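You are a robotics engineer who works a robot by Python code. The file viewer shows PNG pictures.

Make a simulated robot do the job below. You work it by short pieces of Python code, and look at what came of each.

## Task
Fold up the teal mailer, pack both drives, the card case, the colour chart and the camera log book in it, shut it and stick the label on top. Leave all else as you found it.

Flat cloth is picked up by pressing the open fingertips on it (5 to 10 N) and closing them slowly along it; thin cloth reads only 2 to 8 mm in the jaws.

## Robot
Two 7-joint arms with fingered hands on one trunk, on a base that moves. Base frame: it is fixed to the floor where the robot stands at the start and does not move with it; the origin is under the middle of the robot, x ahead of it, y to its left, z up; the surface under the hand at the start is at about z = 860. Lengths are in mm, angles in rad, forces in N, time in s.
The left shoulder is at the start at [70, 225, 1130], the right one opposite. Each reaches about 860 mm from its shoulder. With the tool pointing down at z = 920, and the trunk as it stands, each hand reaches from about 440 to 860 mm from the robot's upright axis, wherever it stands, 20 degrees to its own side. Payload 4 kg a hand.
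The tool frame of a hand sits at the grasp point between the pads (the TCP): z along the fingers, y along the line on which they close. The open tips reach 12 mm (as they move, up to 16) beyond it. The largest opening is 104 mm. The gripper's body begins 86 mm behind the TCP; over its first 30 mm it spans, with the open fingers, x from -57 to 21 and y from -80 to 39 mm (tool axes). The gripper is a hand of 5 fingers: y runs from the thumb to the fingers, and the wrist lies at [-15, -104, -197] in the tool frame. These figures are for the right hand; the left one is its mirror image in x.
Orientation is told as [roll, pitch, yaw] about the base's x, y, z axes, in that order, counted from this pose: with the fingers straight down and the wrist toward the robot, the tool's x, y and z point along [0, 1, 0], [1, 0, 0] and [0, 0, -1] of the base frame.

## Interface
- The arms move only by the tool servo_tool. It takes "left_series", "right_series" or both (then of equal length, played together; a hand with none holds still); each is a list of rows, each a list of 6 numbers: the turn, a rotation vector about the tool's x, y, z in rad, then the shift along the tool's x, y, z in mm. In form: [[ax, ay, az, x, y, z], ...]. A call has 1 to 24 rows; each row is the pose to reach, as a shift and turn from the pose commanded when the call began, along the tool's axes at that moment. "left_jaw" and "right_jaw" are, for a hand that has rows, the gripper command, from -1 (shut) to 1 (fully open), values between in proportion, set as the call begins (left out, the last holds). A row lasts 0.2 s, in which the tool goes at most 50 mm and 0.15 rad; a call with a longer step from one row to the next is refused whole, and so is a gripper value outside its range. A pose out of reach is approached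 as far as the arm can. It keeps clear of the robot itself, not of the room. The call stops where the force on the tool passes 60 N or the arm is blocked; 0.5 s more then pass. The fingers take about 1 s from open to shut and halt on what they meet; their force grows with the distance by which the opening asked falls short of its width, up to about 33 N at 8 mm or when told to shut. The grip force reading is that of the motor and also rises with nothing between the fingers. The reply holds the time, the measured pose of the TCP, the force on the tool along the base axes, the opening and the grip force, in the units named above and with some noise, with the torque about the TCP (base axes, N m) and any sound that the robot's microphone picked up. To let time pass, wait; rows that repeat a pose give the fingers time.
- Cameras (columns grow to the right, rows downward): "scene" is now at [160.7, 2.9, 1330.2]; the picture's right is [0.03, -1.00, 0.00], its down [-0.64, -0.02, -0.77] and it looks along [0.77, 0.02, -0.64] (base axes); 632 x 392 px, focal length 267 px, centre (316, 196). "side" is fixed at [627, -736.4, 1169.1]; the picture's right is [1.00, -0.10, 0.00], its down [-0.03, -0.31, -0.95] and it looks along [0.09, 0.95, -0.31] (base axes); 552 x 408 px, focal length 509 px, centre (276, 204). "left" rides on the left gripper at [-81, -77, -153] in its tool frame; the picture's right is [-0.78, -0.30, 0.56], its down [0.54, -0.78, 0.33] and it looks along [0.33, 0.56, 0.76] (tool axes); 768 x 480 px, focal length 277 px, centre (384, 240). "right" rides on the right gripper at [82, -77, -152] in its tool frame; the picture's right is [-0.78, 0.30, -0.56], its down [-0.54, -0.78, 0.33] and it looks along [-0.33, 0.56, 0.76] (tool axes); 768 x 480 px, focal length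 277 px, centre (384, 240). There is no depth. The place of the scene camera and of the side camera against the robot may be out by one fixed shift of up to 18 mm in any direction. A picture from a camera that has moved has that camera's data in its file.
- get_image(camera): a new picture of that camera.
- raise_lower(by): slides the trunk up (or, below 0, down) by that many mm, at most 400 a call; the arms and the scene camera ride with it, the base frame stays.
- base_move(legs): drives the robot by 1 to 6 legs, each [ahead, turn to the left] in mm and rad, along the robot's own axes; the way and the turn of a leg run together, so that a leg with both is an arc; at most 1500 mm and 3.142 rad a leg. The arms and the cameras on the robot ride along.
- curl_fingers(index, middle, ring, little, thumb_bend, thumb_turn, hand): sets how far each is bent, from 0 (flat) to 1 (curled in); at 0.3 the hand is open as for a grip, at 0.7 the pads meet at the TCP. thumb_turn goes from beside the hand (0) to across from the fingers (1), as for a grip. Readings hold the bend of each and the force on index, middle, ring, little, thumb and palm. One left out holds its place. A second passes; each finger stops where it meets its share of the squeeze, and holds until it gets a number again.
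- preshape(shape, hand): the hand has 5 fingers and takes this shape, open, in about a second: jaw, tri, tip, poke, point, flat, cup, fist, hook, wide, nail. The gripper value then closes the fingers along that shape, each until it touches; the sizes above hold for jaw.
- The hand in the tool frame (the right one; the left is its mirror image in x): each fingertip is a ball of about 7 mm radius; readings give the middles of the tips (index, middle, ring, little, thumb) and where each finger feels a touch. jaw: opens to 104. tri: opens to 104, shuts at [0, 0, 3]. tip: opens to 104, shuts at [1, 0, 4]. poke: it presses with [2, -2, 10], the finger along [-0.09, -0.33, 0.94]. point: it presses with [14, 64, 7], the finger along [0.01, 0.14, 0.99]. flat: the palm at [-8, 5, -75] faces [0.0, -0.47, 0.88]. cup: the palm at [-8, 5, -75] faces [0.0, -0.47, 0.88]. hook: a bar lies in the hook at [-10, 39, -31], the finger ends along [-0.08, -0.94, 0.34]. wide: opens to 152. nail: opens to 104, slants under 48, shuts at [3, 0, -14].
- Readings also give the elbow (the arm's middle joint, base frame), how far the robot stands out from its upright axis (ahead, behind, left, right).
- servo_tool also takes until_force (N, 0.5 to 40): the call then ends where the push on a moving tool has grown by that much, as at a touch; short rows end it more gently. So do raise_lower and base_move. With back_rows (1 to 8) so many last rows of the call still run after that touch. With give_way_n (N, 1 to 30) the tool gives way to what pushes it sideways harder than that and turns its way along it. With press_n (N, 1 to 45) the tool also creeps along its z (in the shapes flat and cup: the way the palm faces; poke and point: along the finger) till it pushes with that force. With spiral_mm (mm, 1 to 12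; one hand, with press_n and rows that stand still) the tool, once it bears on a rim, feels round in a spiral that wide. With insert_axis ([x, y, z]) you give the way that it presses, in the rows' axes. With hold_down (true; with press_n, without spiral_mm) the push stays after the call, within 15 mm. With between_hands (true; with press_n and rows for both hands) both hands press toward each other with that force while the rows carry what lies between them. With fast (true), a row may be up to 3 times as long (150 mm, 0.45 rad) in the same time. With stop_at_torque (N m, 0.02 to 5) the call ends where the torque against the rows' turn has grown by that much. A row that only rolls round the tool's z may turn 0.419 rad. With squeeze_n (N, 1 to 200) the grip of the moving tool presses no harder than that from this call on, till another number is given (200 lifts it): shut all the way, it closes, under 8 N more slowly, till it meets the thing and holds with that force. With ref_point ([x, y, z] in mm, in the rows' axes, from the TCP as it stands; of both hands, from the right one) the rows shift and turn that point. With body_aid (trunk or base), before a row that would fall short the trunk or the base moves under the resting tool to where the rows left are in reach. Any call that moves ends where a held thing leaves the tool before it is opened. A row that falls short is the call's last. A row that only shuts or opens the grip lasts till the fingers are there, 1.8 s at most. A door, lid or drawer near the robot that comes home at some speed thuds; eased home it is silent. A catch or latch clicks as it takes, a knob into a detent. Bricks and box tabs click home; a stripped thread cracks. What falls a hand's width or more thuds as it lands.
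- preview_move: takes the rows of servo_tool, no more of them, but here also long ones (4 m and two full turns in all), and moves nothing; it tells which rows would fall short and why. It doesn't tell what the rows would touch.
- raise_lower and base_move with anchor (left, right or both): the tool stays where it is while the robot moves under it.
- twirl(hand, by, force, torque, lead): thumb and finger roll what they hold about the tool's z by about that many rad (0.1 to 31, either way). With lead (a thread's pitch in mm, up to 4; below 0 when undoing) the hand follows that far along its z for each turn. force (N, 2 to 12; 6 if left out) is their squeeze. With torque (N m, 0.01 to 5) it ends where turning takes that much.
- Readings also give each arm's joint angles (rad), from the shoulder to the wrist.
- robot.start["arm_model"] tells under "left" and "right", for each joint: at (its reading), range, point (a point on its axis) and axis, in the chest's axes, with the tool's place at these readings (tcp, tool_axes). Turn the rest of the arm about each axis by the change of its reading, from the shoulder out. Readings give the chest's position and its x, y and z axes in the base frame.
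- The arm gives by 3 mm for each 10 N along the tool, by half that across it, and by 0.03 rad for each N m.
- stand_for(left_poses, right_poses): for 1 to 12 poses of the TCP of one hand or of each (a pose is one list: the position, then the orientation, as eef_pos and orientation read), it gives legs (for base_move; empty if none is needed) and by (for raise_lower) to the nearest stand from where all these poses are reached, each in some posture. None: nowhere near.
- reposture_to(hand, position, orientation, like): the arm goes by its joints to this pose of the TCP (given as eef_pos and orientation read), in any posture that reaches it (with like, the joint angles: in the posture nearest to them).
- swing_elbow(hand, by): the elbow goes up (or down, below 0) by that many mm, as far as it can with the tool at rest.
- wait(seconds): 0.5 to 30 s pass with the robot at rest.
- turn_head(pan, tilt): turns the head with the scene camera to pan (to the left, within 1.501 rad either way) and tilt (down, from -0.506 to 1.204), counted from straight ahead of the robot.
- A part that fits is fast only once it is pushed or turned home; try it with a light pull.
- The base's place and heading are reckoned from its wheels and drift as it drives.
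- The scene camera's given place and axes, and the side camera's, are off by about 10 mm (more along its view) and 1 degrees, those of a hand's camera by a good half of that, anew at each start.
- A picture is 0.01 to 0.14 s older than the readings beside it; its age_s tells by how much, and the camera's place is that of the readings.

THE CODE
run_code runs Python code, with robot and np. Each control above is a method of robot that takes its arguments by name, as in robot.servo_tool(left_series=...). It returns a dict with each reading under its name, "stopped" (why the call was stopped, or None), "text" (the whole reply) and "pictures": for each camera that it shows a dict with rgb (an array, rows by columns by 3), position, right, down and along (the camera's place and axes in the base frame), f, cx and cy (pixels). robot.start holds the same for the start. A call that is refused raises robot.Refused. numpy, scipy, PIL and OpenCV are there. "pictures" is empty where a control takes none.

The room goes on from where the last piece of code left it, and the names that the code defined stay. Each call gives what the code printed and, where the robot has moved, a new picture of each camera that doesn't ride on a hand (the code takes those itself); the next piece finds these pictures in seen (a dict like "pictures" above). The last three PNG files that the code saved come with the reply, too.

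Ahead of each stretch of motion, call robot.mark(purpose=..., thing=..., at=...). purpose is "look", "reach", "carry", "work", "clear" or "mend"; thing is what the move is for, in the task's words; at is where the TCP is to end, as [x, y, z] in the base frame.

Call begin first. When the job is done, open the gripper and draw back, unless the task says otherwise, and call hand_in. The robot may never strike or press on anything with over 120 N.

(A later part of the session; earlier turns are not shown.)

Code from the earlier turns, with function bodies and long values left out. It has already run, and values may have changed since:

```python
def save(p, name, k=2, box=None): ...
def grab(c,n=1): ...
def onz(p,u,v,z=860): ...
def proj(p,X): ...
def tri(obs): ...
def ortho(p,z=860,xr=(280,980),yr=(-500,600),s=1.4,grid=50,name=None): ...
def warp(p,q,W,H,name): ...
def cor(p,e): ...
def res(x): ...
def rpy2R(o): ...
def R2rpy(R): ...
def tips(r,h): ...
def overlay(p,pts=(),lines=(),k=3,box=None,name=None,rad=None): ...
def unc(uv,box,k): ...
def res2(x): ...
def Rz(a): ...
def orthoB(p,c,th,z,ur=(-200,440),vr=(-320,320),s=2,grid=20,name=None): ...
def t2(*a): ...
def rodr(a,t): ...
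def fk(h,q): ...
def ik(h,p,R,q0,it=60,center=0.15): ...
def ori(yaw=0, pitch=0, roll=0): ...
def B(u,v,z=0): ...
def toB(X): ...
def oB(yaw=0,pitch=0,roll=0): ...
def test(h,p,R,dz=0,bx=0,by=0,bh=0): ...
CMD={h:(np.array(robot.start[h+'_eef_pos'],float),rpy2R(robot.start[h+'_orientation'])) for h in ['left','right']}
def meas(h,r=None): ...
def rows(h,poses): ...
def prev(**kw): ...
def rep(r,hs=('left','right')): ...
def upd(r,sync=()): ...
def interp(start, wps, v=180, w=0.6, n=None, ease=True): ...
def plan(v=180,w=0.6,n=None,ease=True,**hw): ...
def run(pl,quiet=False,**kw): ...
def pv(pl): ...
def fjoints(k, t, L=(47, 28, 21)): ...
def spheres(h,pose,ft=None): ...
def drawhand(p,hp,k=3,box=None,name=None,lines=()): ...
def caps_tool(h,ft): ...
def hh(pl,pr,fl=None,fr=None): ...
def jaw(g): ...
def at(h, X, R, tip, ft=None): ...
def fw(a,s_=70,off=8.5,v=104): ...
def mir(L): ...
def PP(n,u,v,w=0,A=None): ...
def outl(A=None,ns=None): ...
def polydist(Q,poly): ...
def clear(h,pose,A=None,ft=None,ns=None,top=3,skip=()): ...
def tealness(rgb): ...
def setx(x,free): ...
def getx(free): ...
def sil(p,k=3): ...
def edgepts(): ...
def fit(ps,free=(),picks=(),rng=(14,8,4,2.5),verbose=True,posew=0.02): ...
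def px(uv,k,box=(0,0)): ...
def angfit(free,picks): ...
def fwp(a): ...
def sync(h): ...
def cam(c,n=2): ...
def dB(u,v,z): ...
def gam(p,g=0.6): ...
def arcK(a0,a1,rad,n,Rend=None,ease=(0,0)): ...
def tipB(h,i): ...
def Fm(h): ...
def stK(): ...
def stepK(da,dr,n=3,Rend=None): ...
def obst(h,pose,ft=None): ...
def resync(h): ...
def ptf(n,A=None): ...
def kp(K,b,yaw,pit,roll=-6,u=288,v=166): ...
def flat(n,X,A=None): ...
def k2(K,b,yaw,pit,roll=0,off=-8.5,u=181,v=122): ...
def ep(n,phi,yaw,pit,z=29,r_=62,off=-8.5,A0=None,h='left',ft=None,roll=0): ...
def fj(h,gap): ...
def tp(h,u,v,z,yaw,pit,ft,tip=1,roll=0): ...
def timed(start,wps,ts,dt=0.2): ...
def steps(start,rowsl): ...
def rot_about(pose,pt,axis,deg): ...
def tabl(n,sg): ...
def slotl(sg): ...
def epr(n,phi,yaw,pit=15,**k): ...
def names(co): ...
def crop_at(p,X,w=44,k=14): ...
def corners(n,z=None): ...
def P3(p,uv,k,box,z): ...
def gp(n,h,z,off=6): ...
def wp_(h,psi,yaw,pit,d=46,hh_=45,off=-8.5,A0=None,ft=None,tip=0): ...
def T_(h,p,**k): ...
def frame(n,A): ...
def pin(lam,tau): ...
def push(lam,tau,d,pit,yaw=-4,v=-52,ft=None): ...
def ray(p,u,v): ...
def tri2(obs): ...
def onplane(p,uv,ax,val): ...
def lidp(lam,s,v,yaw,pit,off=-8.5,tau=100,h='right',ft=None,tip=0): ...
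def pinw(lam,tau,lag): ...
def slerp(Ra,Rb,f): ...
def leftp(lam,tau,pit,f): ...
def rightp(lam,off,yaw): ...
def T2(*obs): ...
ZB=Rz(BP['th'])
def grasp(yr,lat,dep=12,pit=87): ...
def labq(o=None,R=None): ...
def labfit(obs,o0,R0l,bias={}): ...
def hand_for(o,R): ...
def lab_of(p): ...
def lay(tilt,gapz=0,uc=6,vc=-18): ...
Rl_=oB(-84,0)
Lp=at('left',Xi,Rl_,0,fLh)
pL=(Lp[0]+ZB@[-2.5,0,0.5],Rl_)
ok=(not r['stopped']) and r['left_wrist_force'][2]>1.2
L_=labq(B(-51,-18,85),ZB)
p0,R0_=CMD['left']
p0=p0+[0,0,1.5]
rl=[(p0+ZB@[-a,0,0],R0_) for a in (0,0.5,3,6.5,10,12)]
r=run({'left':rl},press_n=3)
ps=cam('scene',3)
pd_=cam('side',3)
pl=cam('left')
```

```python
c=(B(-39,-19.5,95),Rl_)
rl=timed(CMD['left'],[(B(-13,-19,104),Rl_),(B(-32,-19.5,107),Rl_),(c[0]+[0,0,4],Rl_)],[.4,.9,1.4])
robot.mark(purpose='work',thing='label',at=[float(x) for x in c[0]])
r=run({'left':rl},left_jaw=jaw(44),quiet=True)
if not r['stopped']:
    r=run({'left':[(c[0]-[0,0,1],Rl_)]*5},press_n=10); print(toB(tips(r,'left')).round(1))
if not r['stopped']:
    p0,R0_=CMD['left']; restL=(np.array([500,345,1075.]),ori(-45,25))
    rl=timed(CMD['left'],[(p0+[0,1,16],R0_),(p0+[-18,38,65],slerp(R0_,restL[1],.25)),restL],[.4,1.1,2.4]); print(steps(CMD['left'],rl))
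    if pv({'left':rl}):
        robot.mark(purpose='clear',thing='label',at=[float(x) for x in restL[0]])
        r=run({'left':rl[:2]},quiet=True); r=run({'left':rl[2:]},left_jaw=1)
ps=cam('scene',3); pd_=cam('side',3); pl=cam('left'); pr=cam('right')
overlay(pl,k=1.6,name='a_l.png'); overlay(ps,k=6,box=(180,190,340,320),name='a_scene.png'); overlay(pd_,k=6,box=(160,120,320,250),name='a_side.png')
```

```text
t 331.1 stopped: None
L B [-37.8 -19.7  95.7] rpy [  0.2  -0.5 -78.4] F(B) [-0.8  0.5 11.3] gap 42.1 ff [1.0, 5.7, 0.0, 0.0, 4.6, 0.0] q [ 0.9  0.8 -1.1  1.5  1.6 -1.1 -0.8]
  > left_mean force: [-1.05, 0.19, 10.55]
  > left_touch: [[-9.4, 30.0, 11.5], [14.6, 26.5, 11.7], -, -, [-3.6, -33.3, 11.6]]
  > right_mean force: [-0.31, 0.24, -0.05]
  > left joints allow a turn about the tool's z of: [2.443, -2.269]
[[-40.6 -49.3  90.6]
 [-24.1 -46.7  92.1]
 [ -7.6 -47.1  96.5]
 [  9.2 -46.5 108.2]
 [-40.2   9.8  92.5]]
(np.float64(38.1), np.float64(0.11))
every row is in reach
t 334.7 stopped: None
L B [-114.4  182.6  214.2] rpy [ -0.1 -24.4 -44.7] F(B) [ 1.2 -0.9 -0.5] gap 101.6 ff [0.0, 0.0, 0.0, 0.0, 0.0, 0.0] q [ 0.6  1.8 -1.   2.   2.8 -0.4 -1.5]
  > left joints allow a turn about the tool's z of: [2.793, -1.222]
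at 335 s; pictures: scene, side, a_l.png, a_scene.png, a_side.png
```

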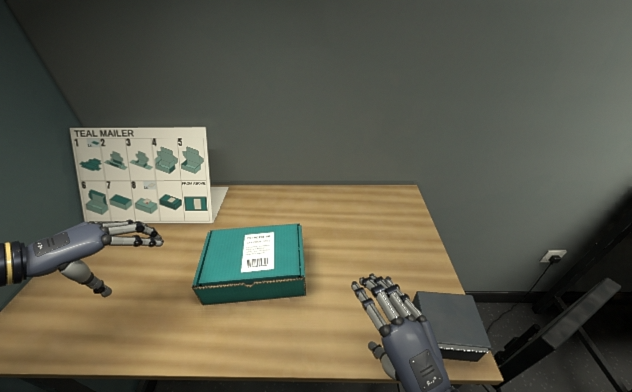

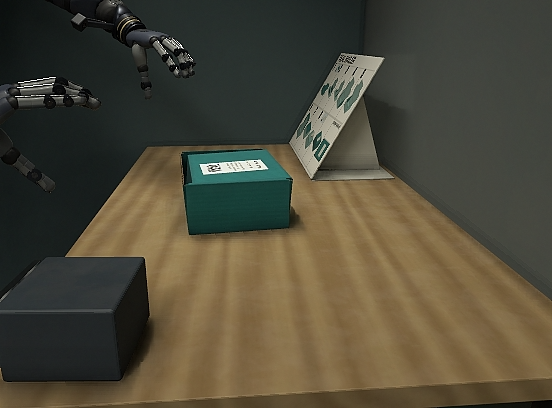

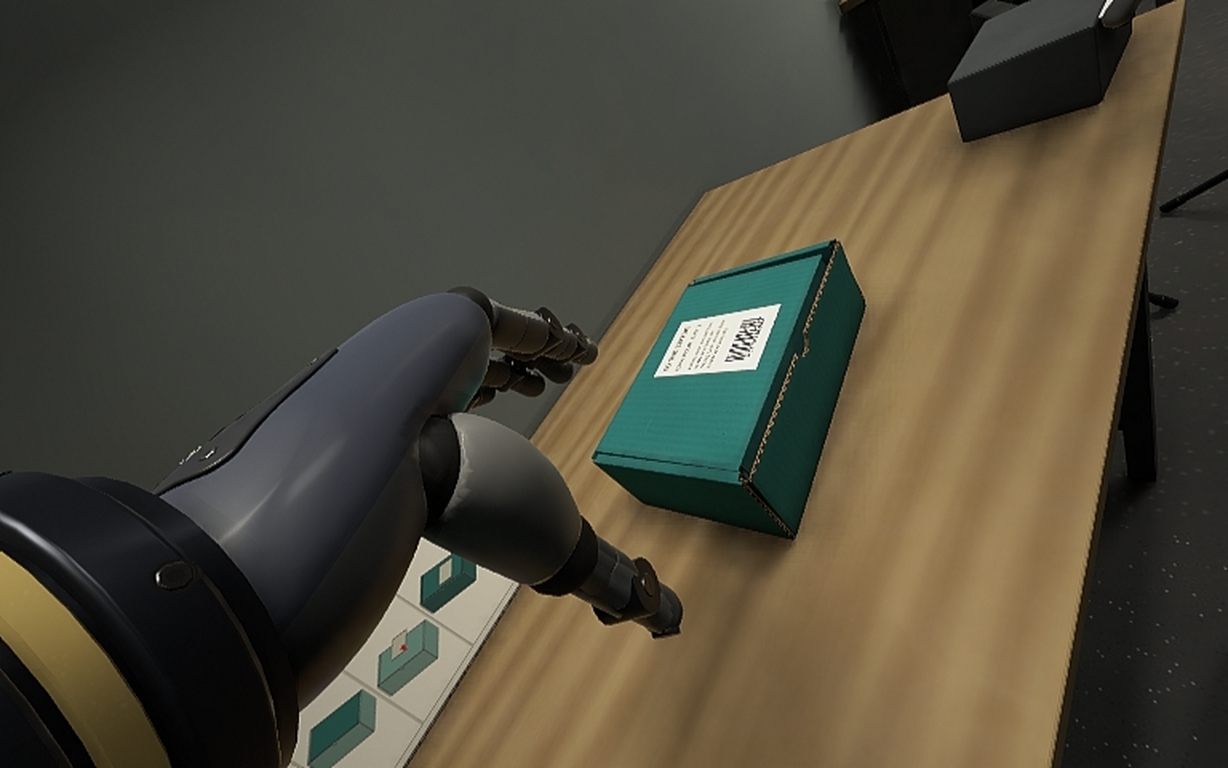

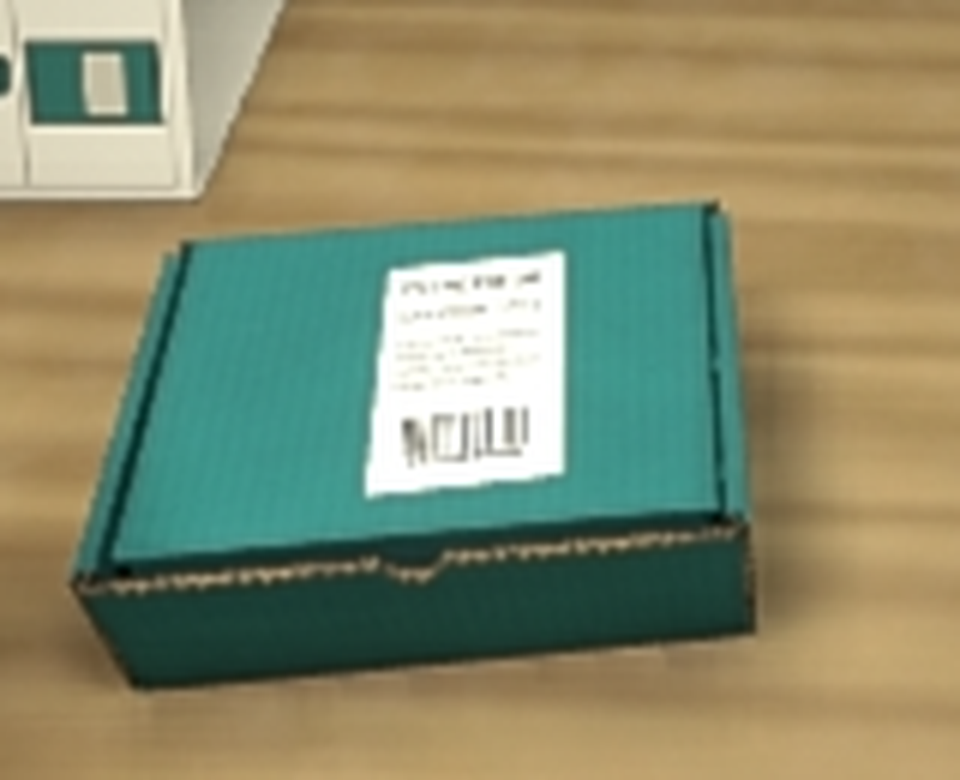

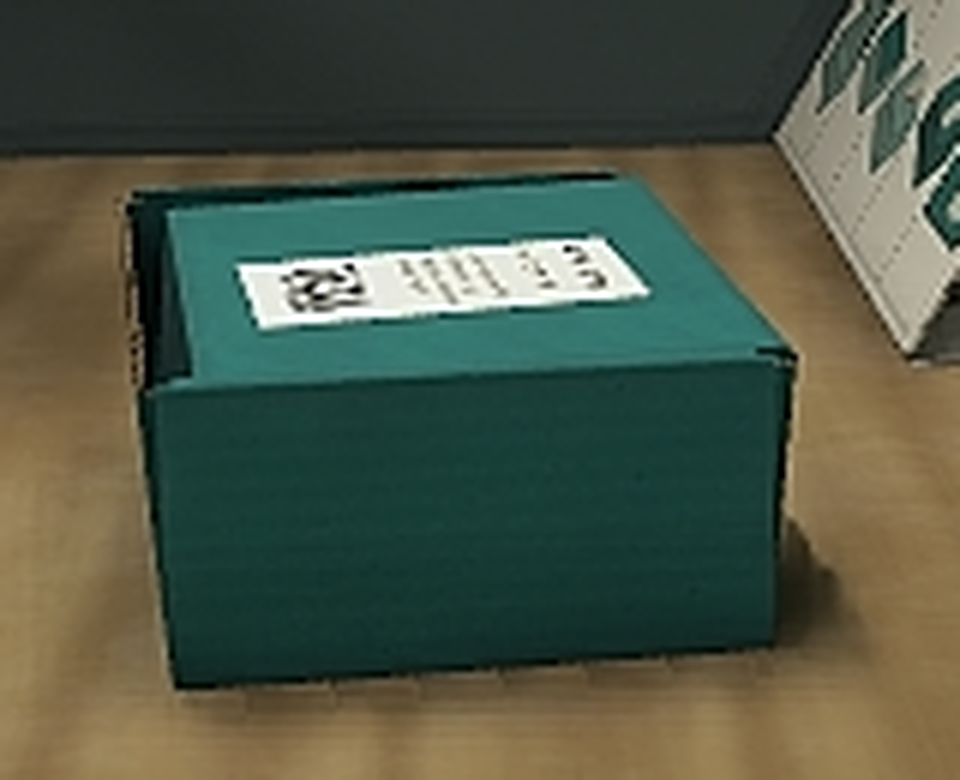

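```python
r=robot.wait(seconds=3); upd(r); print([l for l in r['text'].split('\n') if 'sound' in l or 'click' in l or 'thud' in l])
ps=cam('scene',3); pd_=cam('side',3); pl=cam('left'); pr=cam('right')
fit([ps,pd_,pl,pr],['K','F'],rng=(5,3,2.5))
b=(180,190); print('label corners',[onplane(ps,px(q,6,b),2,z) for q,z in [((388,268),85),((564,251),85),((565,472),83),((364,497),83)]])
print('lid front corners',tri2([(ps,px((110,560),6,b)),(pd_,px((166,211),6,(160,120)))]))
overlay(ps,lines=[[np.array([812,352,862.]),np.array([961,352,1124.])],[np.array(x,float) for x in [(533,-213,935),(525,-330,935),(414,-320,935),(424,-204,935),(533,-213,935)]]]+outl(ns=['lid','F']),k=2,name='a_scene.png'); overlay(pr,k=1.5,name='a_r.png')
```

```text
[]
fit [631.8 171.3   5.4] {'K': 85.3, 'F': 87.4} n [281, 332, 243, 68] med 0.47 picks []
label corners [array([60.3, 25.9, 85. ]), array([ 62.9, -51.8,  85. ]), array([-53. , -55.7,  83. ]), array([-57.1,  22.1,  83. ])]
lid front corners (array([-74.2, 115.6,  79.7]), [array([0. , 0.2]), array([ 0.1, -0.1])])
at 341 s; pictures: scene, side, a_scene.png, a_r.png
```

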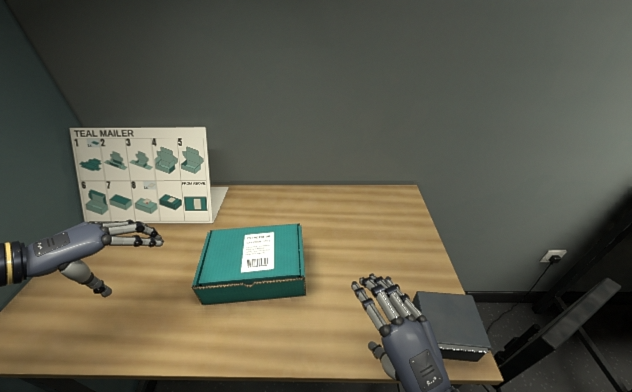

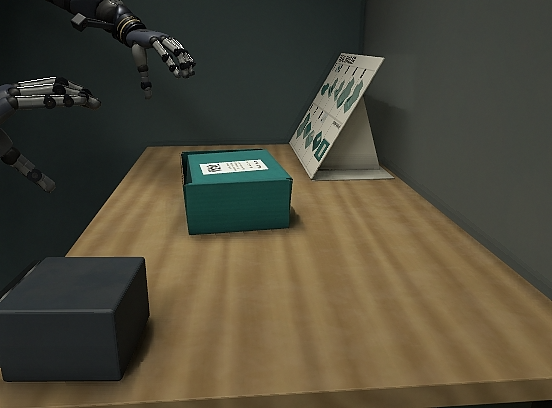

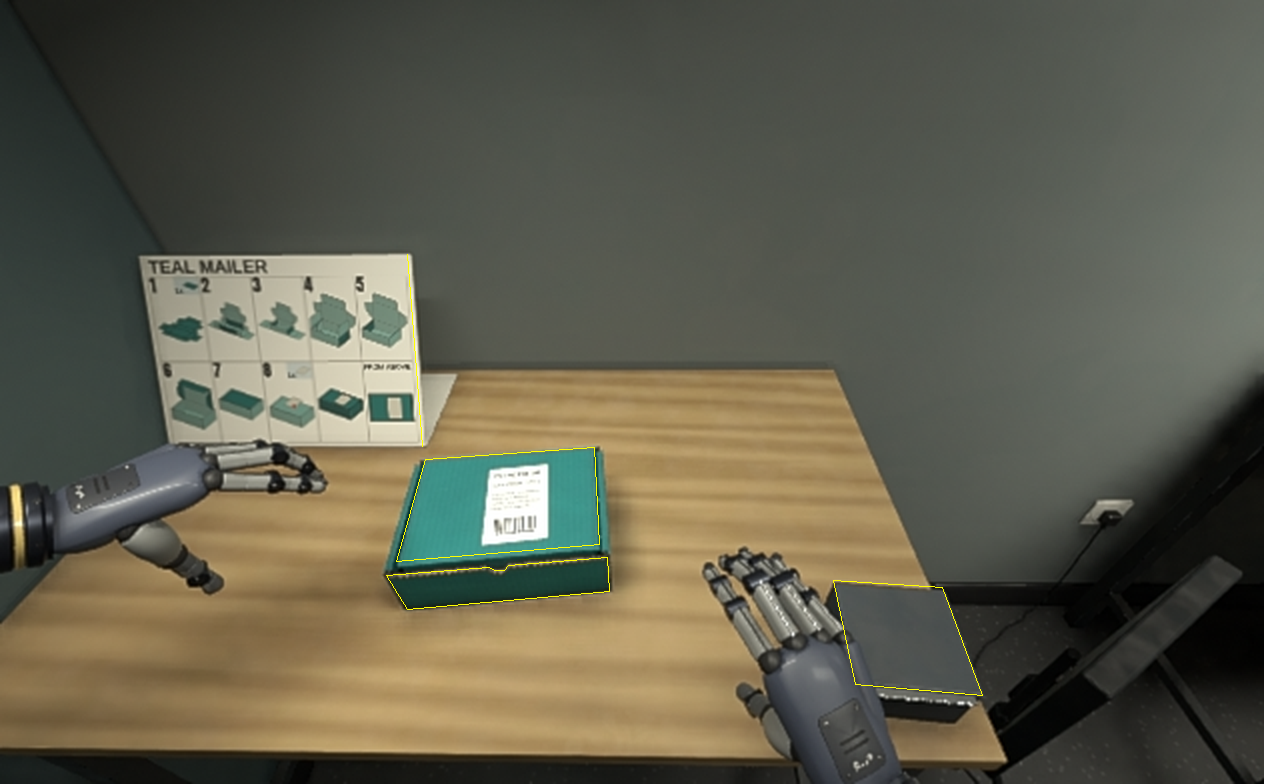

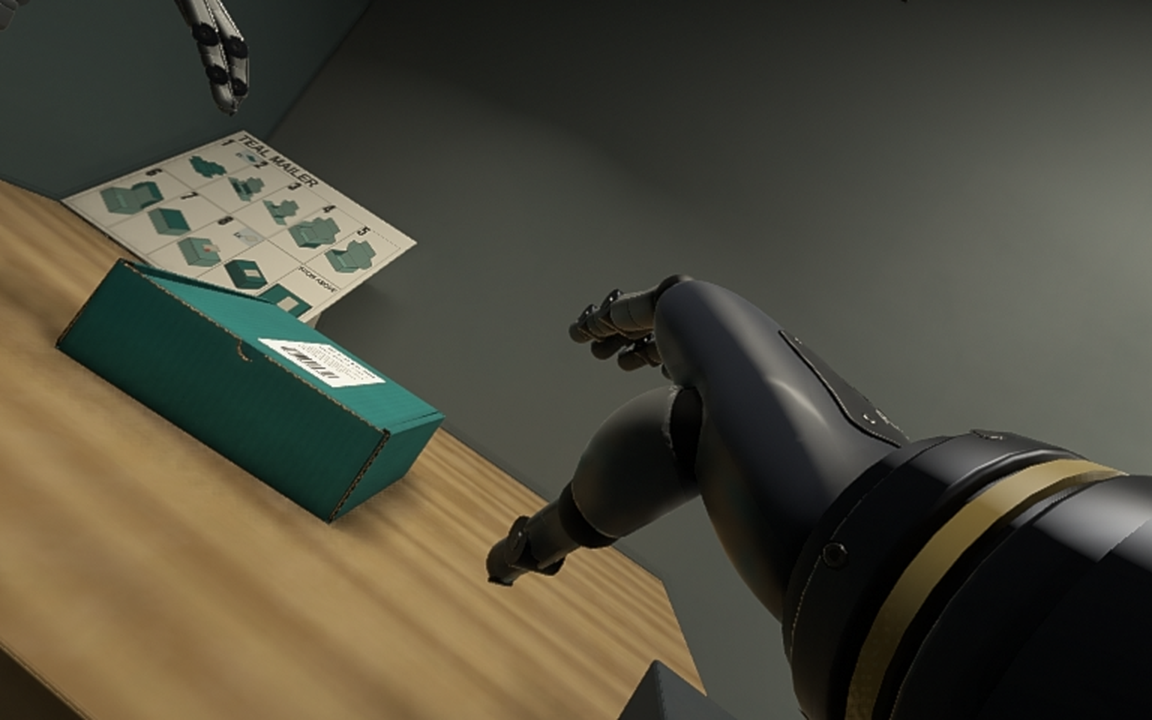

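Request:
hand_in()

```text
Handed in.
```

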